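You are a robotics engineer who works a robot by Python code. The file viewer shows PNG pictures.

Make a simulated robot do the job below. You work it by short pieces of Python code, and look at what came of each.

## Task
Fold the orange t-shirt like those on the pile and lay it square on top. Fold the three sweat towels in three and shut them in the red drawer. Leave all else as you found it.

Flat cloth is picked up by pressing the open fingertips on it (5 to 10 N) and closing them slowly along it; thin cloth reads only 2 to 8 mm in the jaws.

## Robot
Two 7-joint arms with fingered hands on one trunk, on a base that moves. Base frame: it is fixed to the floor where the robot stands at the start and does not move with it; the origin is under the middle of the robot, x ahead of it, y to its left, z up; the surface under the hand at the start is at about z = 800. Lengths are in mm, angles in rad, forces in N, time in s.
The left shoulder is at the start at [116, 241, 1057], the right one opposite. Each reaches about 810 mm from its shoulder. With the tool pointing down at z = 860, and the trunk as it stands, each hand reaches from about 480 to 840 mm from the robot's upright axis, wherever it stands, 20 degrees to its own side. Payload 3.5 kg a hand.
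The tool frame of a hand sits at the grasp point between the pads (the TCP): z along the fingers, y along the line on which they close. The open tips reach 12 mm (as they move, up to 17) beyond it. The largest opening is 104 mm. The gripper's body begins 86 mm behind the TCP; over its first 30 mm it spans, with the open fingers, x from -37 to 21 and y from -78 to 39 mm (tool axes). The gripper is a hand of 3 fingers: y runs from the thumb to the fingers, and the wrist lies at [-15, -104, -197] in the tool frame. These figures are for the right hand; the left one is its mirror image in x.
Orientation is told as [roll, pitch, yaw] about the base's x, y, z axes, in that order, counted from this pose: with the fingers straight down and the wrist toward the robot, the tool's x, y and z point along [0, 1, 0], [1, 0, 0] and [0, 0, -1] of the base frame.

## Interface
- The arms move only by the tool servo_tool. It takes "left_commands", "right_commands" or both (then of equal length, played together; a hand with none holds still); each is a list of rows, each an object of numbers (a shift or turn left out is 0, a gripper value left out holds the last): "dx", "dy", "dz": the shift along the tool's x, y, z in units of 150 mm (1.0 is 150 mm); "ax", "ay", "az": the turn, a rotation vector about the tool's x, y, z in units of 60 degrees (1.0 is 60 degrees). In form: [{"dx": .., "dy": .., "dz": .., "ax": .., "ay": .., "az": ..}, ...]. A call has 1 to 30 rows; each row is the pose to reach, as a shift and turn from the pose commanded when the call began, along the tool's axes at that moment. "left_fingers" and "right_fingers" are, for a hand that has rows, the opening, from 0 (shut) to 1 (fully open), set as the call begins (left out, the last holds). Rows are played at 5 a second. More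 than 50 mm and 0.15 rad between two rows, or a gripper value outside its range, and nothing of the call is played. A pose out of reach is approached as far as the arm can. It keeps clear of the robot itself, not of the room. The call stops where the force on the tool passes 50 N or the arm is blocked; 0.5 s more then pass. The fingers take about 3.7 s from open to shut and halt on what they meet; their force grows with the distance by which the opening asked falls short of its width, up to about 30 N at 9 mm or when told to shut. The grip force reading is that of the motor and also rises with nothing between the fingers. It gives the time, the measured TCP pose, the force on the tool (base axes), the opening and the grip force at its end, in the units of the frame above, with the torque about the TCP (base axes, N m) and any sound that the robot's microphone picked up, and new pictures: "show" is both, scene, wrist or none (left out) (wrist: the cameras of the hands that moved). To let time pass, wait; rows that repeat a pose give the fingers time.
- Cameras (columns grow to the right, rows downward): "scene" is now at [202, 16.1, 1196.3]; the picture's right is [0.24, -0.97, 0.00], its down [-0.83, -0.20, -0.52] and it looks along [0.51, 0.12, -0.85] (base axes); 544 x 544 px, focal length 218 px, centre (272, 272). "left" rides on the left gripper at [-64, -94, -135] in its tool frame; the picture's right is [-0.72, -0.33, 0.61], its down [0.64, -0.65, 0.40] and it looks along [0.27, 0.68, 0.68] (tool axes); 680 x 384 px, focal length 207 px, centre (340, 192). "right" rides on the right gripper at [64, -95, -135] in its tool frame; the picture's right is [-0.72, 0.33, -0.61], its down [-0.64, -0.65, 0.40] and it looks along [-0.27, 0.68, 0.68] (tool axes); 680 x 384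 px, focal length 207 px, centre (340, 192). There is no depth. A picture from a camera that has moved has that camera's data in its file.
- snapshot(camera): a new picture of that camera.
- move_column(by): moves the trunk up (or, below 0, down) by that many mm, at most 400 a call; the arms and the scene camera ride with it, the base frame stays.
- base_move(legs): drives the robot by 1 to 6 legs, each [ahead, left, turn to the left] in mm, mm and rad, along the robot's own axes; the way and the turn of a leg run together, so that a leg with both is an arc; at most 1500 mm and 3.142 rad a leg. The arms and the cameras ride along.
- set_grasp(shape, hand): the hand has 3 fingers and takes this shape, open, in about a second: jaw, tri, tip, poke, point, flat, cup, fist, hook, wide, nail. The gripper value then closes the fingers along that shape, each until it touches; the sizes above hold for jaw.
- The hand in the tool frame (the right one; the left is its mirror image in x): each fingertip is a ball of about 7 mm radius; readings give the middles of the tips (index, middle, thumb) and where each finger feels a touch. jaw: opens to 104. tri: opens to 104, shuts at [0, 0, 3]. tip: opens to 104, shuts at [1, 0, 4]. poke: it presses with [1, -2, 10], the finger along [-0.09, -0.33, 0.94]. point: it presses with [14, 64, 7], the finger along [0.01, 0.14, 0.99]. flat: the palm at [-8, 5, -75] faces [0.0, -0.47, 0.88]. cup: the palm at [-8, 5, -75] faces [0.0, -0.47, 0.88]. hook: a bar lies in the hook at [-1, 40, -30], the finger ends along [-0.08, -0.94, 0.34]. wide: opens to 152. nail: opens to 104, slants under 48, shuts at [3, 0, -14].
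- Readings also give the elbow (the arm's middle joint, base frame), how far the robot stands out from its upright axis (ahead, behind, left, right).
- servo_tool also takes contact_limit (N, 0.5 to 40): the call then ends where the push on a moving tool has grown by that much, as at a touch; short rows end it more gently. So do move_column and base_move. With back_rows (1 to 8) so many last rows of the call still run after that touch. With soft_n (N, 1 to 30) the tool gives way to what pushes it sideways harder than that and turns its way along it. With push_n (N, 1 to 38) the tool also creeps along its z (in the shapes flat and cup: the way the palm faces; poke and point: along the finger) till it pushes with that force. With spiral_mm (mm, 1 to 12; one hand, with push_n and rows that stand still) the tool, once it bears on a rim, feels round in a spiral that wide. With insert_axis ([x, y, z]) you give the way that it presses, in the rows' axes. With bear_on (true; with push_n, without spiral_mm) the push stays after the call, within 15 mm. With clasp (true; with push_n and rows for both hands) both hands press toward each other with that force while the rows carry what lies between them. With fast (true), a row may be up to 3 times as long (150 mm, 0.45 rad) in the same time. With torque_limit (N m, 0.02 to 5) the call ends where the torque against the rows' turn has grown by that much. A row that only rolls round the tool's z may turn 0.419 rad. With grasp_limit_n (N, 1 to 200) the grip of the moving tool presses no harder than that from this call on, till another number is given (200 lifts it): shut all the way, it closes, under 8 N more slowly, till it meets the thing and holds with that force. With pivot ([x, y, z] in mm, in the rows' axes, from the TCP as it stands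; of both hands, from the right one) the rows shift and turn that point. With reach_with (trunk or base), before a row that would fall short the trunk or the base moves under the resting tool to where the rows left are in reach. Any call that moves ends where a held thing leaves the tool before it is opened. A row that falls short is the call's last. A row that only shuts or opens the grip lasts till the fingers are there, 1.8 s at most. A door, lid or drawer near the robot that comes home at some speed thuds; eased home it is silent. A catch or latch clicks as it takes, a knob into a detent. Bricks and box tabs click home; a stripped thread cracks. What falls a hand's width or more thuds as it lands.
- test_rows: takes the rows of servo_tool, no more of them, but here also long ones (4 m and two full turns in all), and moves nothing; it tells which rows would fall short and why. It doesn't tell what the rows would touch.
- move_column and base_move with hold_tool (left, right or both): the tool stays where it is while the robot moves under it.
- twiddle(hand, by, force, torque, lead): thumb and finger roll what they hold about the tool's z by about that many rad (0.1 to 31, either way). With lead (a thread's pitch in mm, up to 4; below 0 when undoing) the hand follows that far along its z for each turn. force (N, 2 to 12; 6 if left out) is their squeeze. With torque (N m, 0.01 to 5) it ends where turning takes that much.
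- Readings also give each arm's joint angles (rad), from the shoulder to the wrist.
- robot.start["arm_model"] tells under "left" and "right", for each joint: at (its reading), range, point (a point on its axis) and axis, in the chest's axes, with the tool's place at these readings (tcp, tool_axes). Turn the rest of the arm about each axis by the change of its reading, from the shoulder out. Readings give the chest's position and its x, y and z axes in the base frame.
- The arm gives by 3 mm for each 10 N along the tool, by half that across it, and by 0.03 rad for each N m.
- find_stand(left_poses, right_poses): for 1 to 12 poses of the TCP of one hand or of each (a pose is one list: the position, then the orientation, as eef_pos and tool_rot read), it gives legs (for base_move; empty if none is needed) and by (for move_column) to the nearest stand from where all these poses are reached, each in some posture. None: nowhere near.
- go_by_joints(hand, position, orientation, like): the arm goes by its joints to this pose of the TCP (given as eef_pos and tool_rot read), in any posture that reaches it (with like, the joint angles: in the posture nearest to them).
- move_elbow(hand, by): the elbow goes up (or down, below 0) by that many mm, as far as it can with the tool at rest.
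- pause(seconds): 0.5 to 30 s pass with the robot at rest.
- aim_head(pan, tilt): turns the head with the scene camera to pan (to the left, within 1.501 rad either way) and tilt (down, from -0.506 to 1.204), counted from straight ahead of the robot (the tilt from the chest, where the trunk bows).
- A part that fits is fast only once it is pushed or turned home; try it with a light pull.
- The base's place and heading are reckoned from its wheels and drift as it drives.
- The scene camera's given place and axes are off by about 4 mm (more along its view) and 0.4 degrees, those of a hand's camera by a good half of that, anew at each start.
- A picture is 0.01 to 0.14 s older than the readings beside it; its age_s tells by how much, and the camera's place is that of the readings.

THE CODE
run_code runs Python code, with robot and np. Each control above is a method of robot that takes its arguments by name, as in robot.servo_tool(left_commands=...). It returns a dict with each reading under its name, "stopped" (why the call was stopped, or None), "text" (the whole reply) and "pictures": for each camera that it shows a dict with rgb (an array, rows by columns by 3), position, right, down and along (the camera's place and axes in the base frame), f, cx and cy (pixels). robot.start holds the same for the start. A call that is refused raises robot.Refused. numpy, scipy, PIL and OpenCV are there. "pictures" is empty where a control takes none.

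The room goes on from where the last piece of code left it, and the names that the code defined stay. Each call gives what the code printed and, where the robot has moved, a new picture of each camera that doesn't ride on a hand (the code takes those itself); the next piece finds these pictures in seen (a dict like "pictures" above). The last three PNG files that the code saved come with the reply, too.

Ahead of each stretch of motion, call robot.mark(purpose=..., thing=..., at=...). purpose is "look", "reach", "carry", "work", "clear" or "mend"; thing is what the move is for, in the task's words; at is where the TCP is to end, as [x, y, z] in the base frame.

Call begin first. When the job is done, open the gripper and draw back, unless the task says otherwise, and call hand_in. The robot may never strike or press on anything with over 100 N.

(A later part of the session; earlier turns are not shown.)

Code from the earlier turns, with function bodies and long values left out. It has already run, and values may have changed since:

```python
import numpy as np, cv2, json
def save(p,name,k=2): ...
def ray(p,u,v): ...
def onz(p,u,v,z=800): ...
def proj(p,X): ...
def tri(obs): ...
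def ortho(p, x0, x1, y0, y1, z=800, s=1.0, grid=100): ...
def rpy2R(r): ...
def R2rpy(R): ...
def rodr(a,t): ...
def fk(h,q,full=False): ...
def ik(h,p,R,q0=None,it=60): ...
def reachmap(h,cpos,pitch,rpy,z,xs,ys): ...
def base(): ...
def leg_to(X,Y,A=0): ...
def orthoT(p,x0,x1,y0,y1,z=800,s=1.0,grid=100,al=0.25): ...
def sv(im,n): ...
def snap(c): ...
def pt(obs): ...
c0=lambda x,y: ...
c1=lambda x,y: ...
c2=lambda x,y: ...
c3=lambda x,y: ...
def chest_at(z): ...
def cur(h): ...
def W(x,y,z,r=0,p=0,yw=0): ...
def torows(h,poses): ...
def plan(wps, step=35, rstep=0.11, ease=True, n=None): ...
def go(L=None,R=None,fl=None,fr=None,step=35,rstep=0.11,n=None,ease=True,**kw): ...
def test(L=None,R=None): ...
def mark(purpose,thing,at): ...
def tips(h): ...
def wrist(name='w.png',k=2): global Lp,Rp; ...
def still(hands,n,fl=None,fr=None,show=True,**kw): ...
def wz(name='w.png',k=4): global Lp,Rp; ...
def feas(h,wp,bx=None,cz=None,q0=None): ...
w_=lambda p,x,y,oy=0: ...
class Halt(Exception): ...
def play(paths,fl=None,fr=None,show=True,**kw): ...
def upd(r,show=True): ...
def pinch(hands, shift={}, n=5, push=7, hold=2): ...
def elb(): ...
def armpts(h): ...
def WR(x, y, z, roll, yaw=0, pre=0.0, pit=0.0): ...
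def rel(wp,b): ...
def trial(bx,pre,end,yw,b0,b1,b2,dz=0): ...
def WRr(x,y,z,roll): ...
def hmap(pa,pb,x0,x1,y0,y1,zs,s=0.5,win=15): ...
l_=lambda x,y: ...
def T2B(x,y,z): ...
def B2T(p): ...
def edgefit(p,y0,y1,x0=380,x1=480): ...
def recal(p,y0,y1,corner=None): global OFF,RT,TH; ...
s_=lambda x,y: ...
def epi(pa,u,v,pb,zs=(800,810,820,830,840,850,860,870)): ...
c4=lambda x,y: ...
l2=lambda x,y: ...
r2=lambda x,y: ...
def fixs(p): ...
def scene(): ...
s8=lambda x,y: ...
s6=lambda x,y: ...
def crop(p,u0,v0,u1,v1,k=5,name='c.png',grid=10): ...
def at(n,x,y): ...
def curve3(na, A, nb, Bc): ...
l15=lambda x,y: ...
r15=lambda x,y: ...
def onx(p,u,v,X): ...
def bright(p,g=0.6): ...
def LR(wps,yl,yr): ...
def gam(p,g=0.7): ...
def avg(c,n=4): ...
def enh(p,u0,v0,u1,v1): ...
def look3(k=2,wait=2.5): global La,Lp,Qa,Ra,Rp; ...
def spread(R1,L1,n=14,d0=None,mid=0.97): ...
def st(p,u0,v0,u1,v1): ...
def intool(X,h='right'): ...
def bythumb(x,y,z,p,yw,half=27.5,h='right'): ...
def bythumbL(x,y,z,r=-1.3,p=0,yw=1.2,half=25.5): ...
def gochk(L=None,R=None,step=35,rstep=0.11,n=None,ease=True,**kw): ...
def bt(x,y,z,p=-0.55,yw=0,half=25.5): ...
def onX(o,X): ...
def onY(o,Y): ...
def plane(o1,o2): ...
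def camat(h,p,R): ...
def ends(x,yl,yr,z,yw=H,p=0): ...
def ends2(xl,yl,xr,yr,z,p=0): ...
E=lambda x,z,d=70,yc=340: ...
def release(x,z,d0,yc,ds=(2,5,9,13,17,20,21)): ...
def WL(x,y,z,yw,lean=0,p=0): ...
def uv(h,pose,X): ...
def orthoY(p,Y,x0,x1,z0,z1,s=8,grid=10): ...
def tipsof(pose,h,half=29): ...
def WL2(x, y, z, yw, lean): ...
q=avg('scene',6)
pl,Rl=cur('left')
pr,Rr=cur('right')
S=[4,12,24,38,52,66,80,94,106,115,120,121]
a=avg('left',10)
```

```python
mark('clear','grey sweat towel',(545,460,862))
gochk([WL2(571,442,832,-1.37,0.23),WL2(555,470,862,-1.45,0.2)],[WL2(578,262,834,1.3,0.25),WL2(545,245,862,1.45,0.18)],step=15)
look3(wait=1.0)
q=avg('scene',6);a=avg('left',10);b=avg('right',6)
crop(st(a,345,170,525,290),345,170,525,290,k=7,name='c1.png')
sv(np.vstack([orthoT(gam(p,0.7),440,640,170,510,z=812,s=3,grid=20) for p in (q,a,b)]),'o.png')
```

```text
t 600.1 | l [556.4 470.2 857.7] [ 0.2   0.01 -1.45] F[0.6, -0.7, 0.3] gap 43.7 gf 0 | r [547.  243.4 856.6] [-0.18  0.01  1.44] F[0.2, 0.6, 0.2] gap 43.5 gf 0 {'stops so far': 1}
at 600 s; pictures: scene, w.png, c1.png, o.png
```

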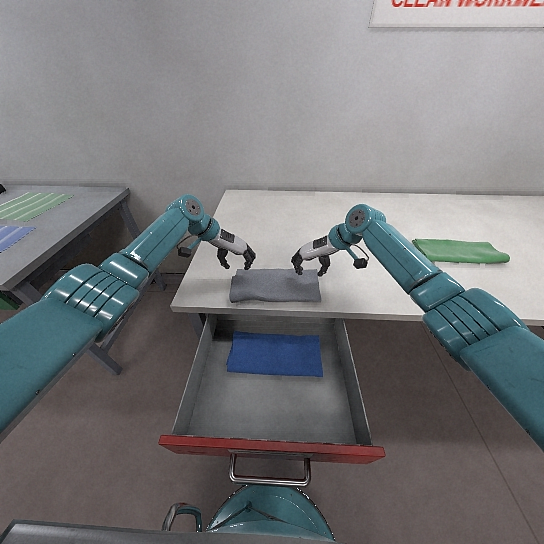

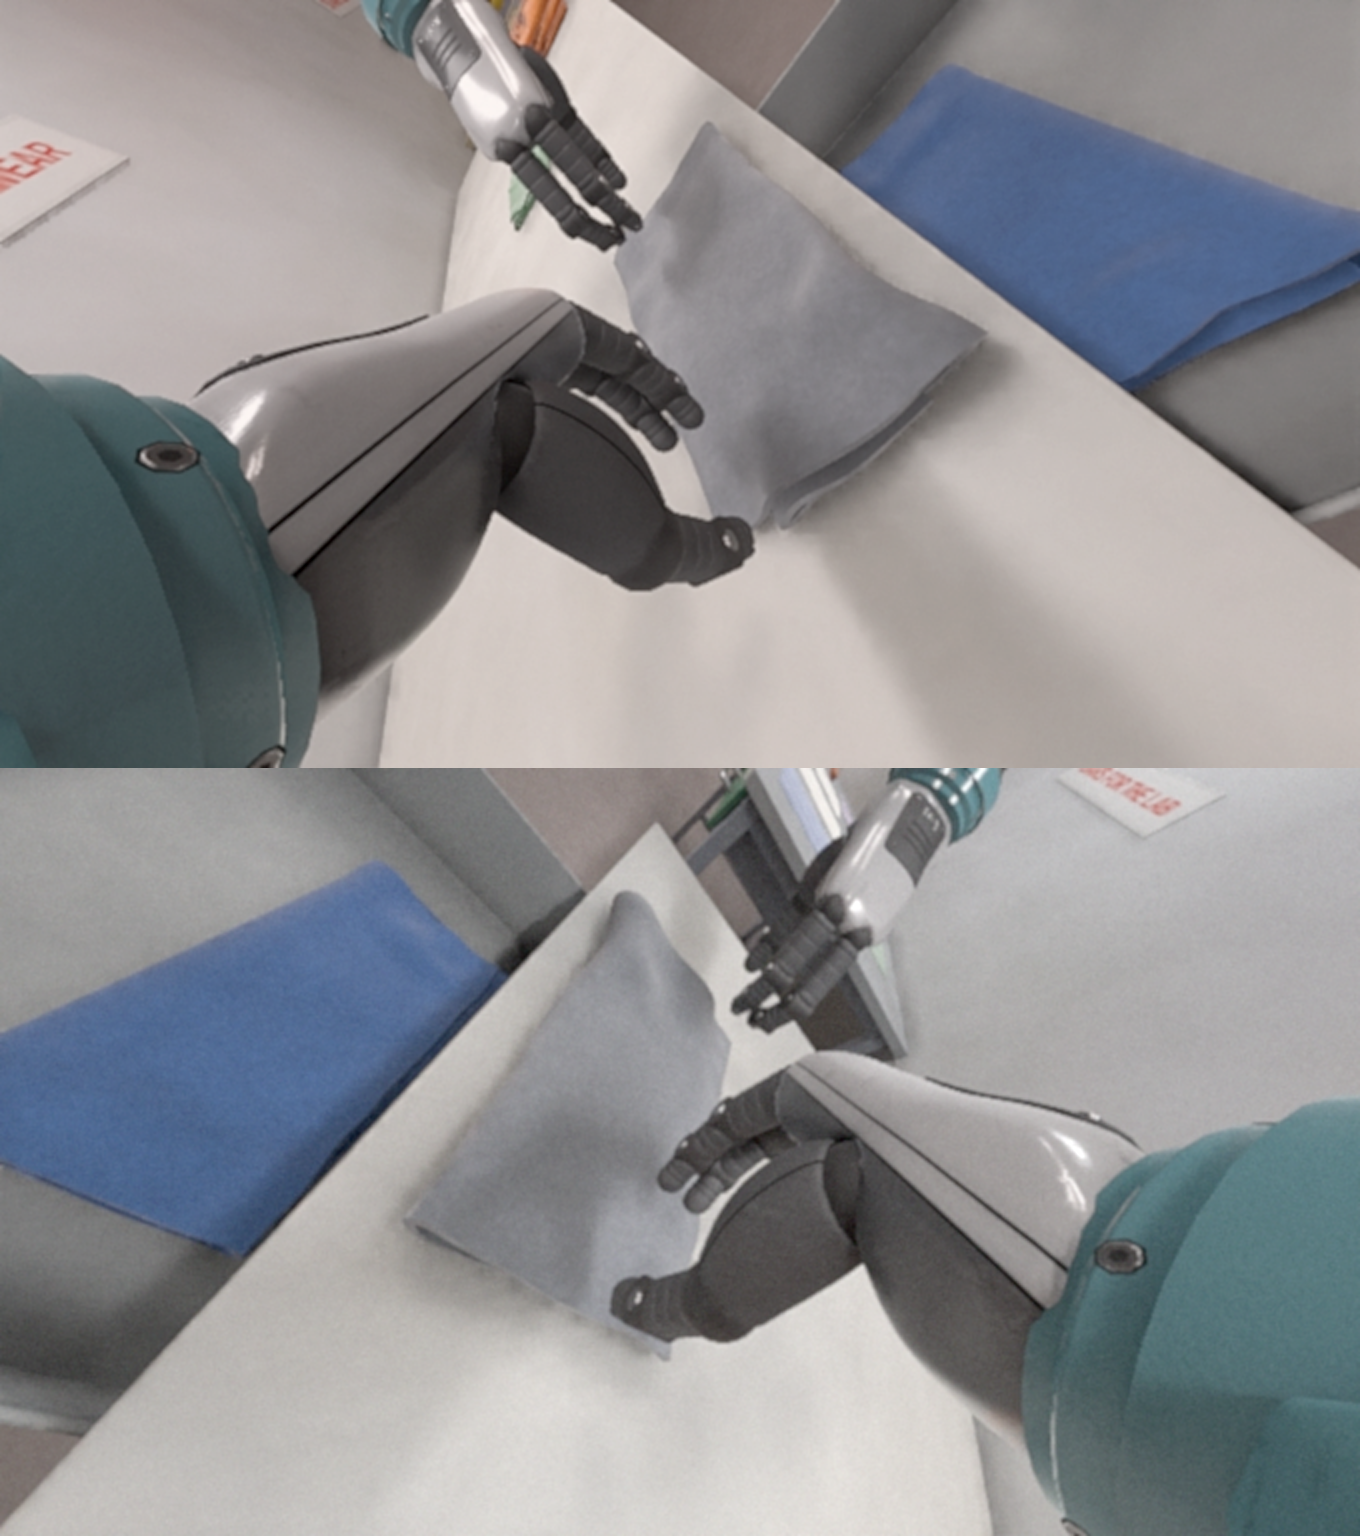

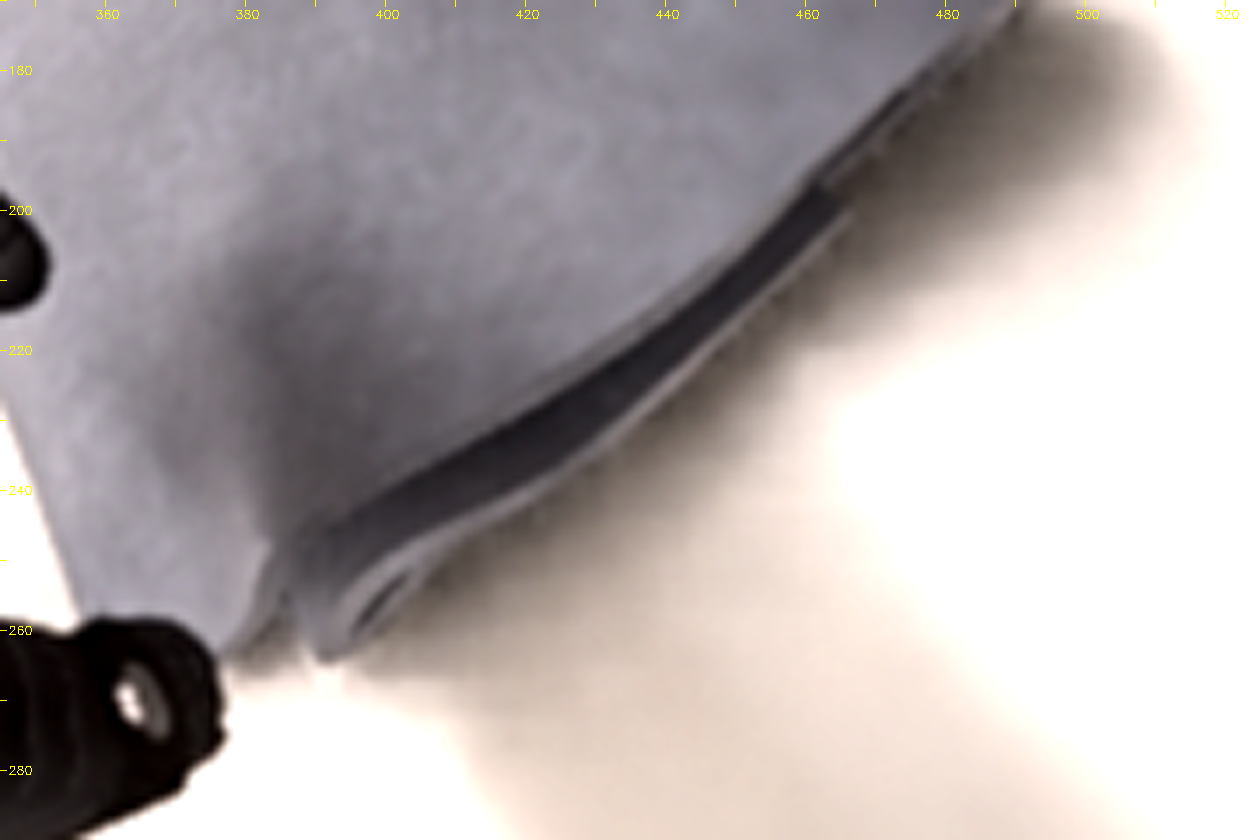

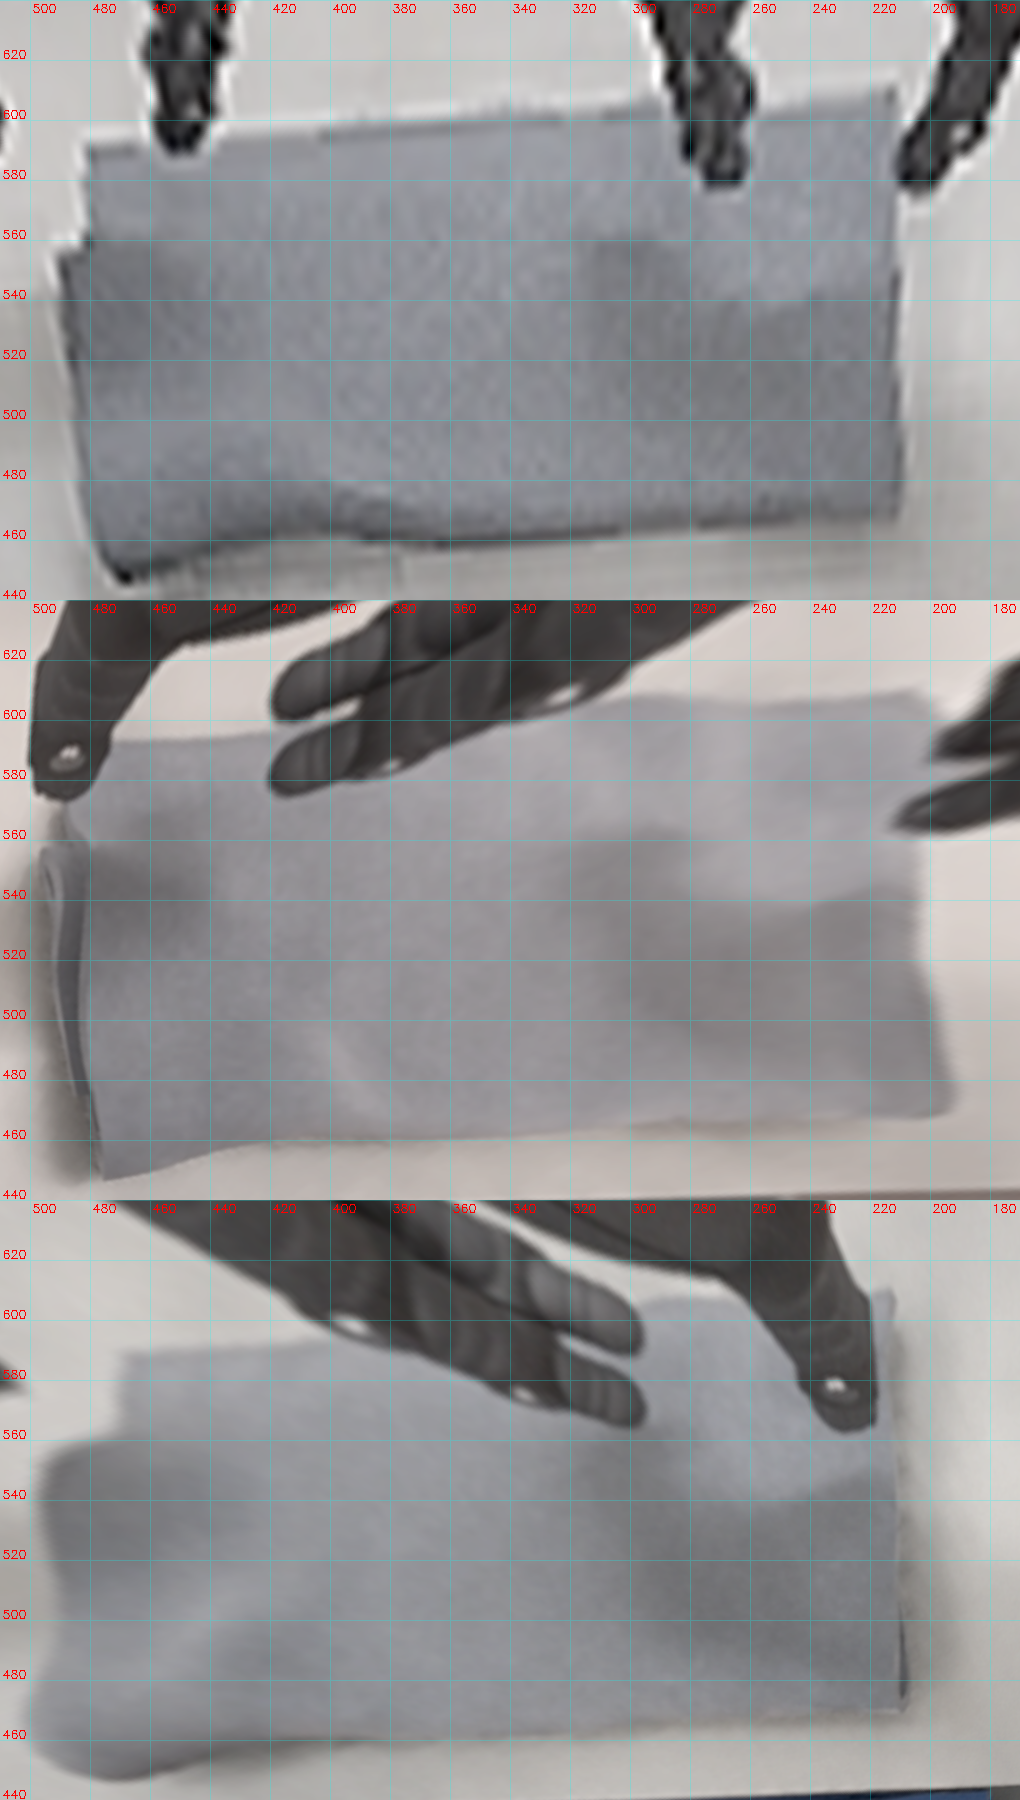

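```python
crop(st(q,222,258,332,310),222,258,332,310,k=11,name='c0.png')
b=avg('right',12)
crop(st(b,190,210,360,310),190,210,360,310,k=7,name='c2.png')
crop(st(b,290,50,390,170),290,50,390,170,k=7,name='c3.png')
```

```text
at 600 s; pictures: c0.png, c2.png, c3.png
```

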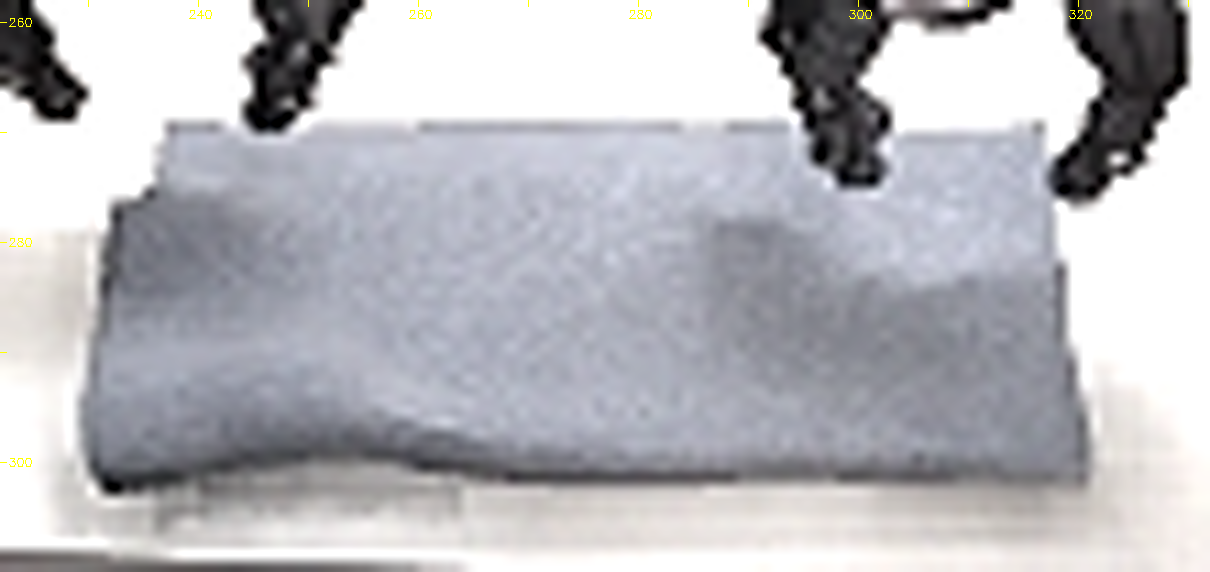

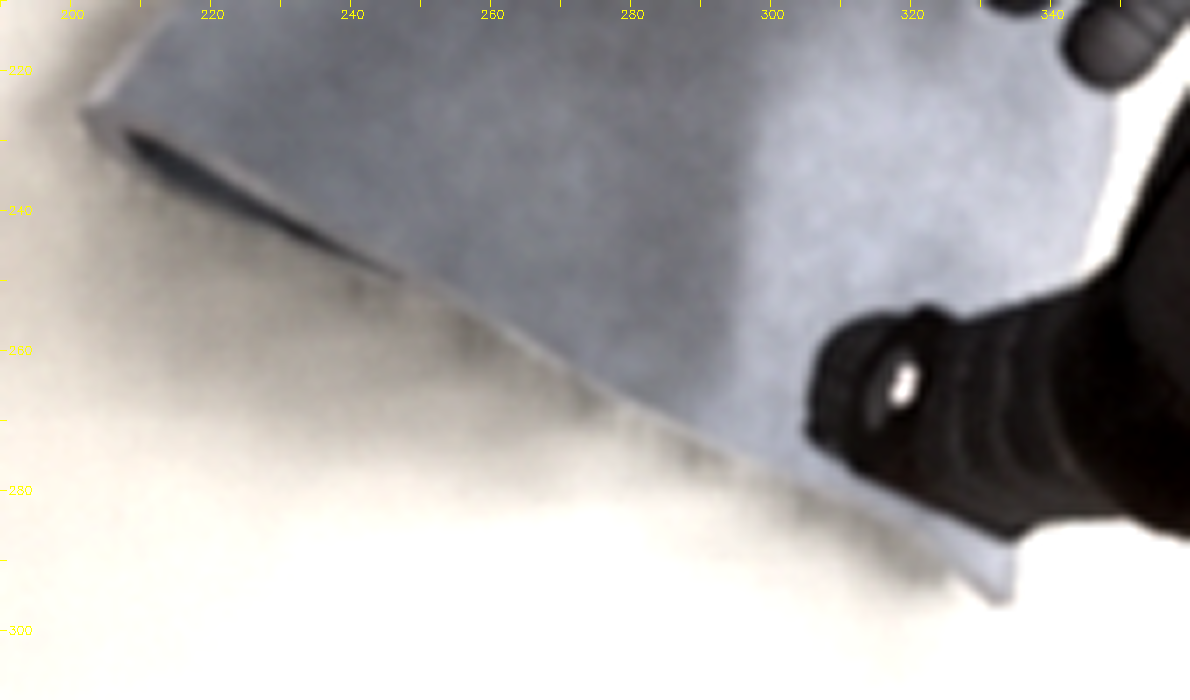

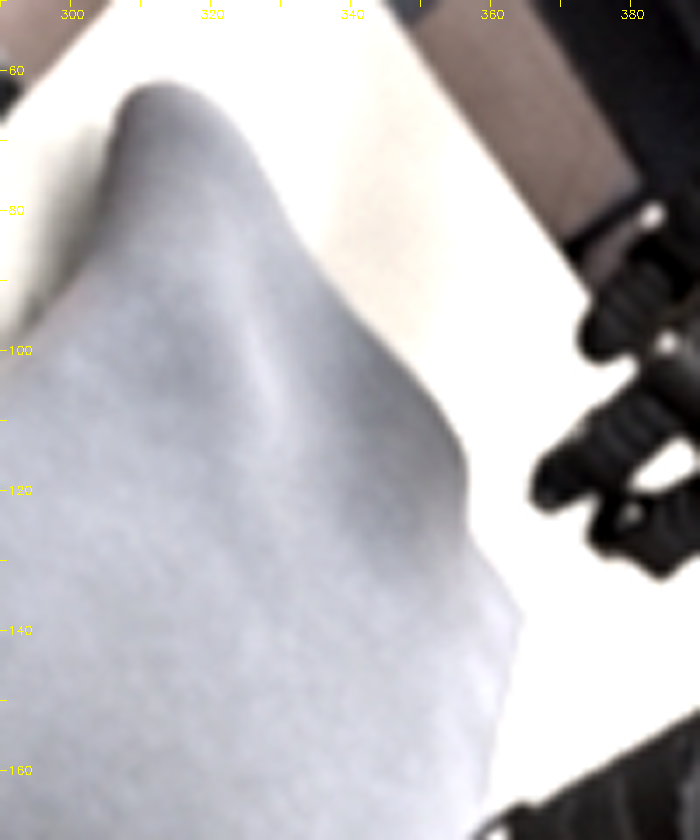

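```python
print('far L',pt([at('c0',168,126),at('c3',522,615)]))
print('far R',pt([at('c0',1043,124),at('c2',1008,603),l2(614,258)]),pt([at('c0',1043,124),at('c2',1008,603)]))
print('near R',pt([at('c0',1088,484),at('c2',82,118)]))
print('edge',edgefit(q,-250,130))
for p_ in (0.2,0.3,0.4):
    print(p_,feas('left',[W(568,462,822,0,p_)]),feas('right',[W(582,231,822,0,p_)]))
# hanging and laying poses
for bx in (-119,-200,-240):
  for cz in (1152,1230):
    print(bx,cz,feas('left',[W(175,455,1010,0,0.2),W(290,455,890,0,0.2),W(175,455,780,0,0.0),W(285,455,690,0,0.35)],bx=(bx,325),cz=cz))
```

```text
far L (array([596. , 482.9, 803.4]), [array([0. , 0.5]), array([1. , 0.1])])
far R (array([603.6, 211.7, 817.4]), [array([0.3, 0.1]), array([-0. , -0.9]), array([-0.2,  0.3])]) (array([607.2, 212. , 814.4]), [array([0., 0.]), array([0.2, 0. ])])
near R (array([470.2, 209.7, 808.8]), [array([0.1, 0. ]), array([ 0.4, -0.1])])
edge (array([ -0.02943604, 447.47087627]), np.int64(207))
0.2 ok(0.71) ok(0.50)
0.3 ok(0.20) NO(14)
0.4 NO(22) NO(33)
-119 1152 NO(42) ok(2.33) NO(20) ok(1.89)
-119 1230 NO(37) ok(2.15) ok(2.27) ok(1.54)
-200 1152 ok(2.42) ok(2.02) ok(2.38) ok(1.58)
-200 1230 ok(2.38) ok(1.83) ok(2.09) ok(1.17)
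-240 1152 ok(2.28) ok(1.84) ok(2.26) ok(1.38)
-240 1230 ok(2.23) ok(1.64) ok(1.98) ok(0.90)
at 600 s; pictures: none, as the robot has not moved
```

```python
mark('mend','grey sweat towel: hold its top edge for an even refold',(565,462,818))
def ft(x,y,z,p,half=24.5):
    R=rpy2R([0,p,0]);return (np.array([x,y,z])-R@np.array([0,half,3.8]),R)
Lw=[WL2(558,466,860,-0.8,0.1),ft(586,462,845,0.12),ft(588,462,818,0.2)]
Rw=[WL2(560,238,860,0.8,0.1),ft(595,232,845,0.12),ft(597,232,822,0.18)]
gochk(Lw,Rw,fl=0.33,fr=0.33,rstep=0.13,step=20)
print(tips('left').round(1),tips('right').round(1))
look3(wait=0.3)
```

```text
t 603.6 | l [564.3 461.3 826.6] [-0.    0.19  0.  ] F[-0.3, -0.7, 0.9] gap 34.3 gf 0 | r [572.5 232.1 829.6] [-0.    0.18  0.  ] F[1.4, -0.2, 0.4] gap 33.8 gf 0 {'stops so far': 1}
[[587.3 455.1 818.3]
 [587.2 472.1 818. ]
 [538.8 461.1 828.4]] [[595.  238.1 821.3]
 [595.1 220.8 821.9]
 [548.  231.8 831.6]]
at 604 s; pictures: scene, w.png
```

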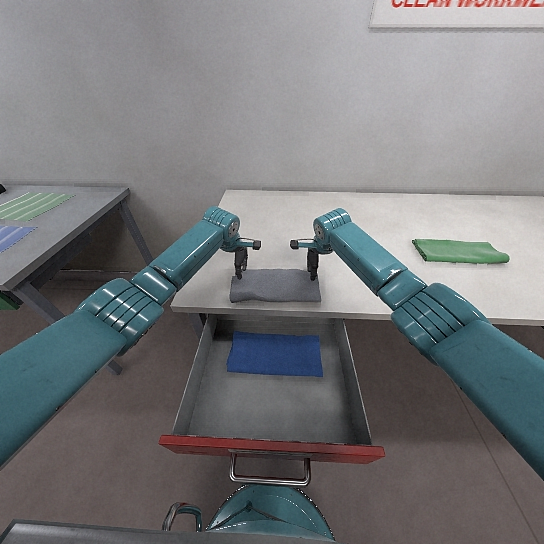

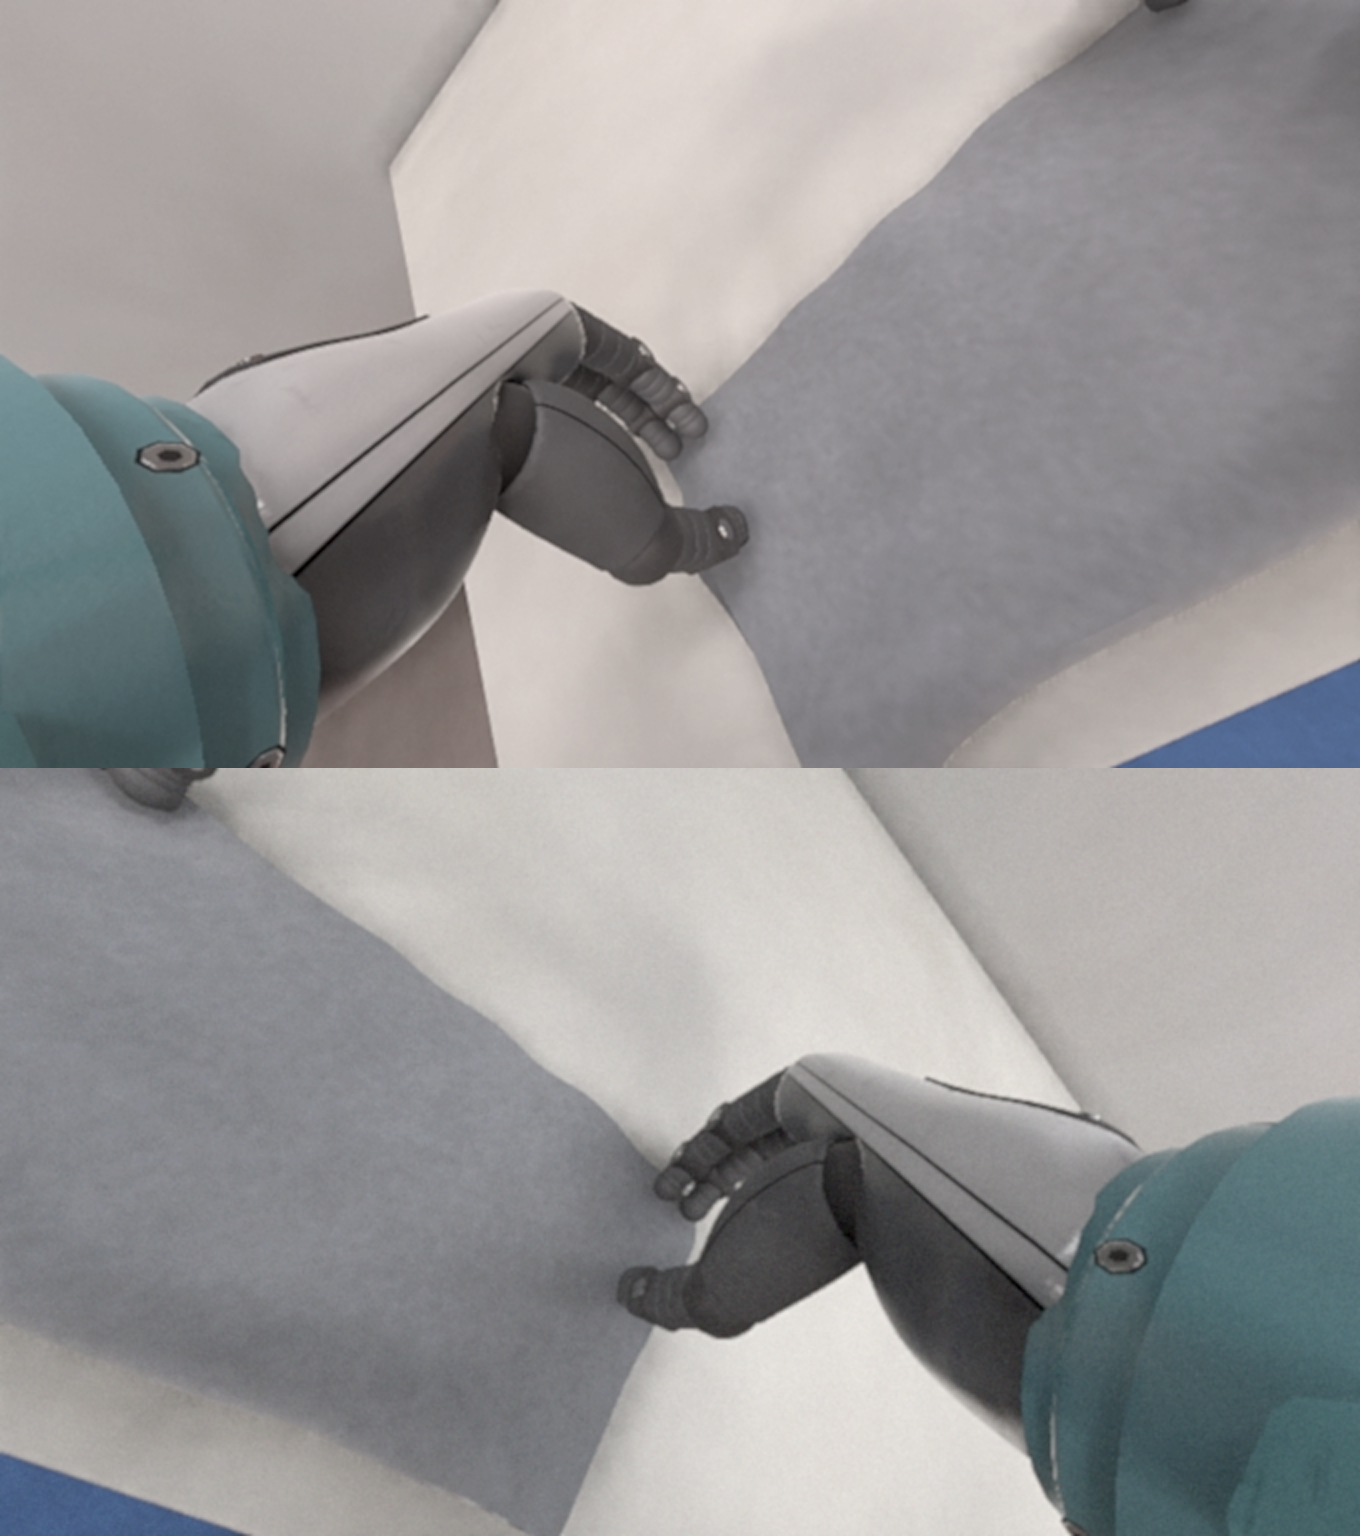

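```python
pl,Rl=cur('left');pr,Rr=cur('right')
play({'left':[(pl+[0.5,0,-d],Rl) for d in (4,7,8)],'right':[(pr+[0.5,0,-d],Rr) for d in (5,9,10.5)]})
print(tips('left').round(1),tips('right').round(1))
look3(wait=0.3)
```

```text
t 604.7 | l [565.2 461.6 819.3] [-0.    0.19 -0.  ] F[0.2, -0.5, 3.2] gap 34.3 gf 0 | r [573.3 232.6 820.6] [-0.    0.18  0.  ] F[1.2, -0.2, 2.0] gap 34.0 gf 0 {'stops so far': 1}
[[588.1 455.4 811. ]
 [588.1 472.4 810.7]
 [539.7 461.4 821.1]] [[595.7 238.7 812.4]
 [595.9 221.4 813. ]
 [548.7 232.2 822.6]]
at 605 s; pictures: scene, w.png
```

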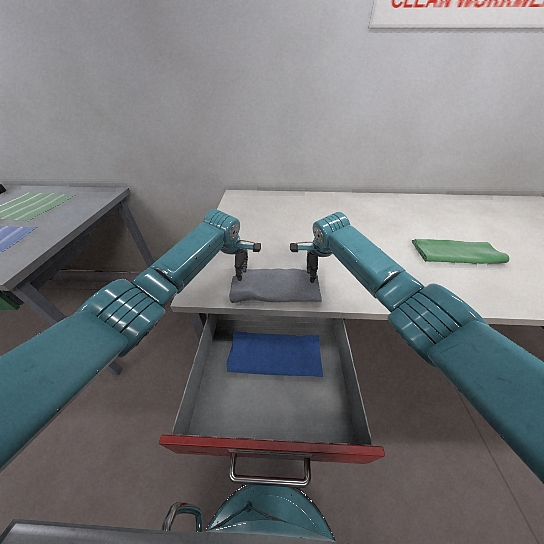

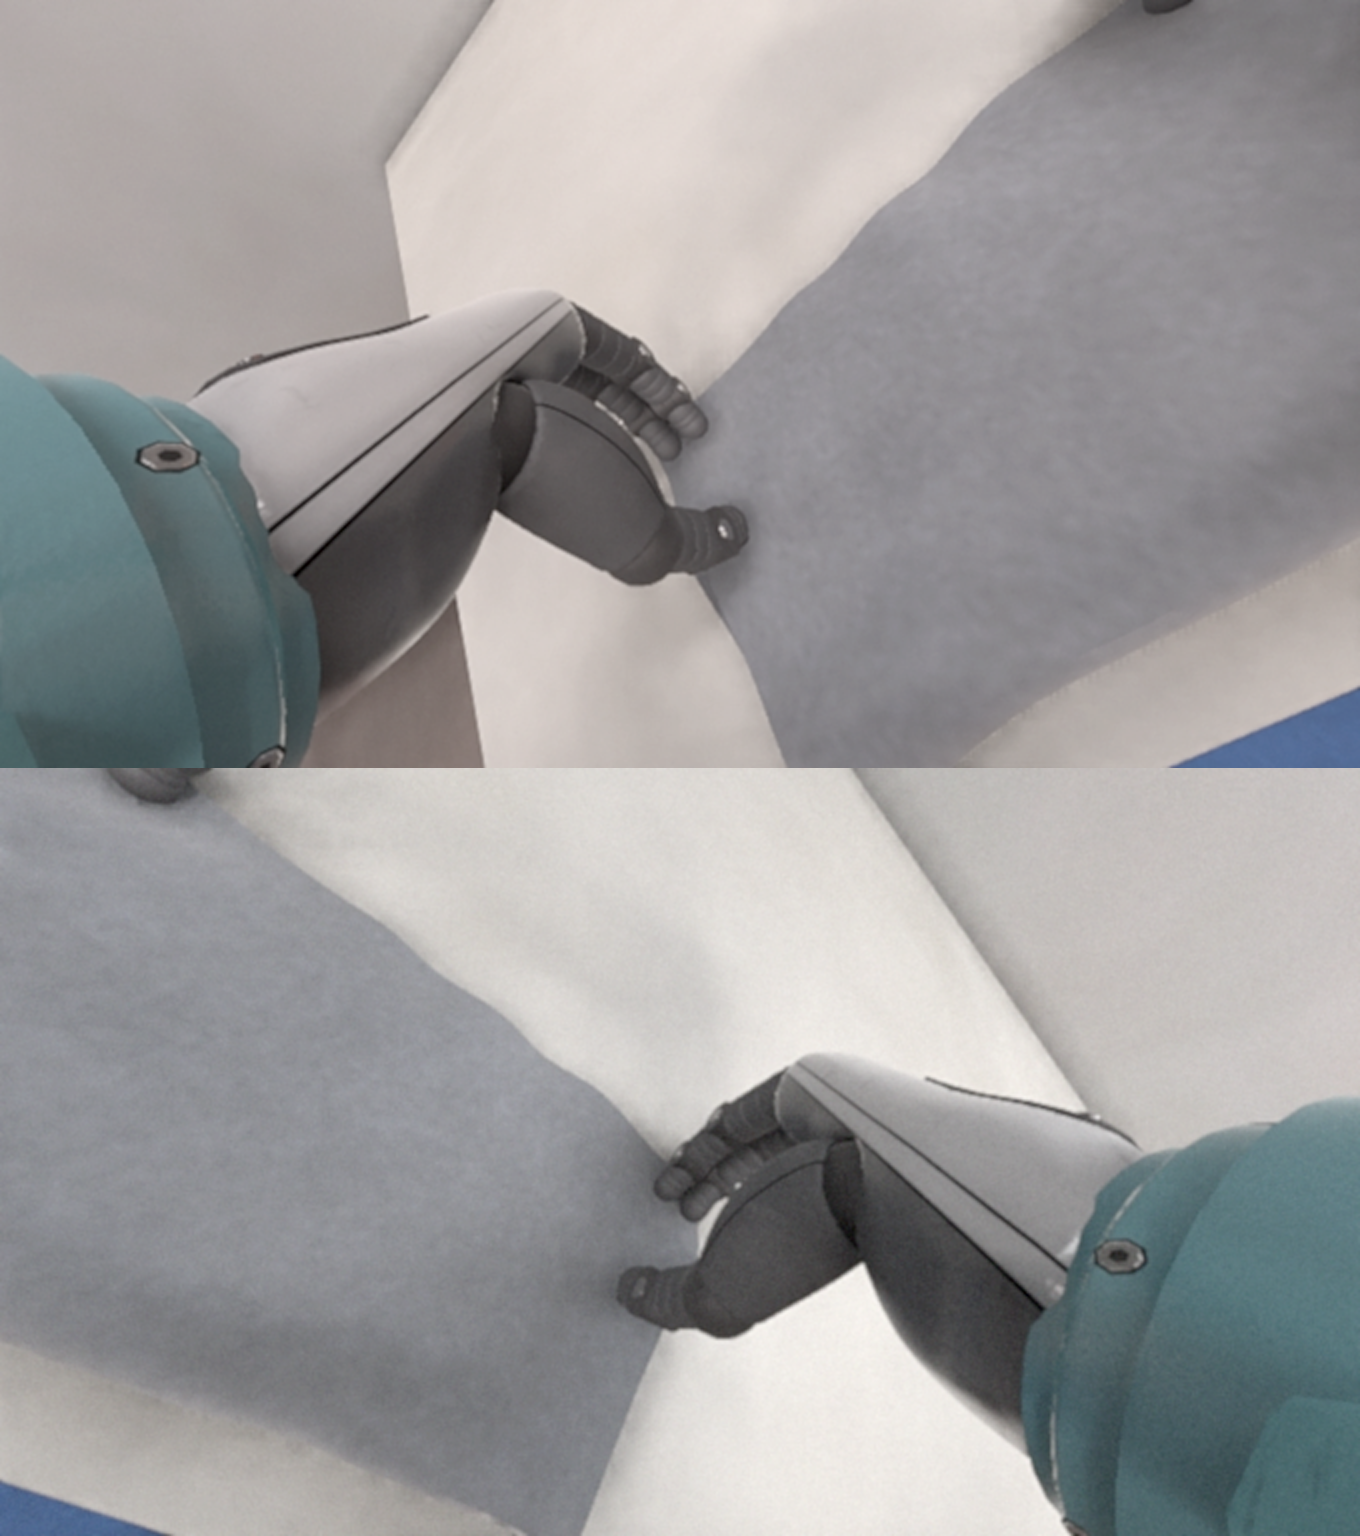

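```python
mark('mend','grey sweat towel: let it hang open from its top edge',(425,462,820))
tl=tips('left')[:2].mean(0);tr=tips('right')[:2].mean(0)
pl,Rl=cur('left');pr,Rr=cur('right')
offL=Rl.T@(tl-pl);offR=Rr.T@(tr-pr)
def fpose(t,off,p):
    R=rpy2R([0,p,0]);return (t-R@off,R)
S=np.array([0,0.03,0.1,0.2,0.32,0.44,0.56,0.68,0.79,0.88,0.95,0.99,1,1])
Lw=[fpose(tl+[-140*s,0,-1.2],offL,0.19+0.08*s) for s in S];Rw=[fpose(tr+[-143*s,0,-2.4],offR,0.18+0.09*s) for s in S]
test(Lw,Rw)
play({'left':Lw,'right':Rw})
print(tips('left').round(1),tips('right').round(1))
look3(wait=1.5)
```

```text
every row is in reach
left fingertips at the last pose, as now bent (base frame): [[574.0, 251.0, 809.0], [580.0, 267.0, 809.0], [533.0, 274.0, 823.0]]
right fingertips at the last pose, as now bent (base frame): [[496.0, 48.0, 809.0], [490.0, 32.0, 809.0], [451.0, 60.0, 823.0]]
t 608.0 | l [426.3 460.8 820.5] [0.   0.27 0.  ] F[1.0, -0.9, 4.5] gap 34.7 gf 0 | r [431.  232.3 820.9] [0.   0.27 0.  ] F[2.0, -0.8, 2.8] gap 35.2 gf 0 {'stops so far': 1}
[[448.6 454.7 810.6]
 [448.3 472.3 811.6]
 [401.  460.6 824.1]] [[452.6 238.3 810.8]
 [452.7 220.3 810.6]
 [406.7 232.  825. ]]
at 608 s; pictures: scene, w.png
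```

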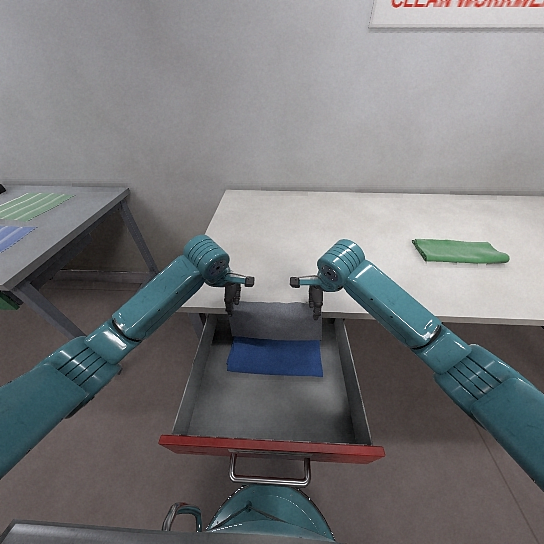

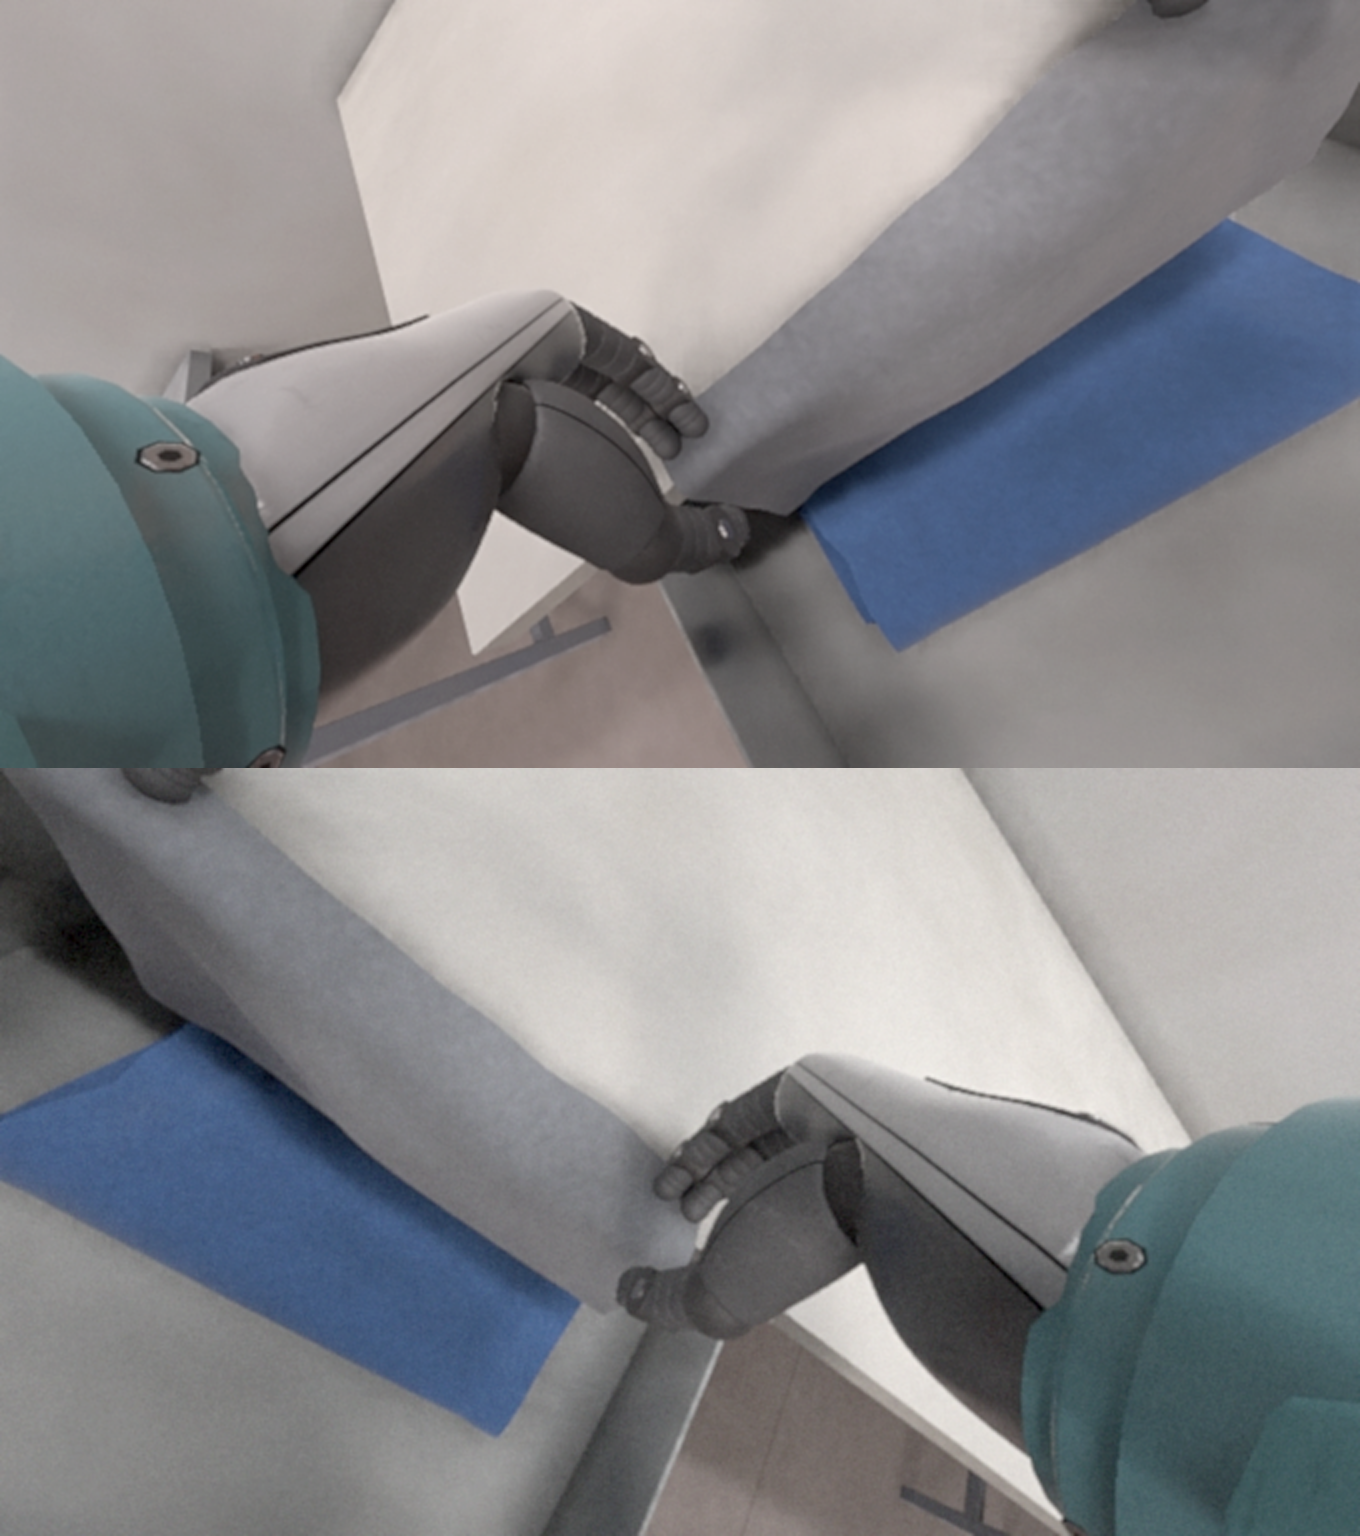

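```python
q=avg('scene',8);a=avg('left',8);b=avg('right',8)
crop(st(q,218,285,335,350),218,285,335,350,k=10,name='c0.png')
crop(st(a,320,0,680,290),320,0,680,290,k=3,name='c1.png',grid=20)
crop(st(b,0,0,380,300),0,0,380,300,k=3,name='c2.png',grid=20)
```

```text
at 608 s; pictures: c0.png, c1.png, c2.png
```

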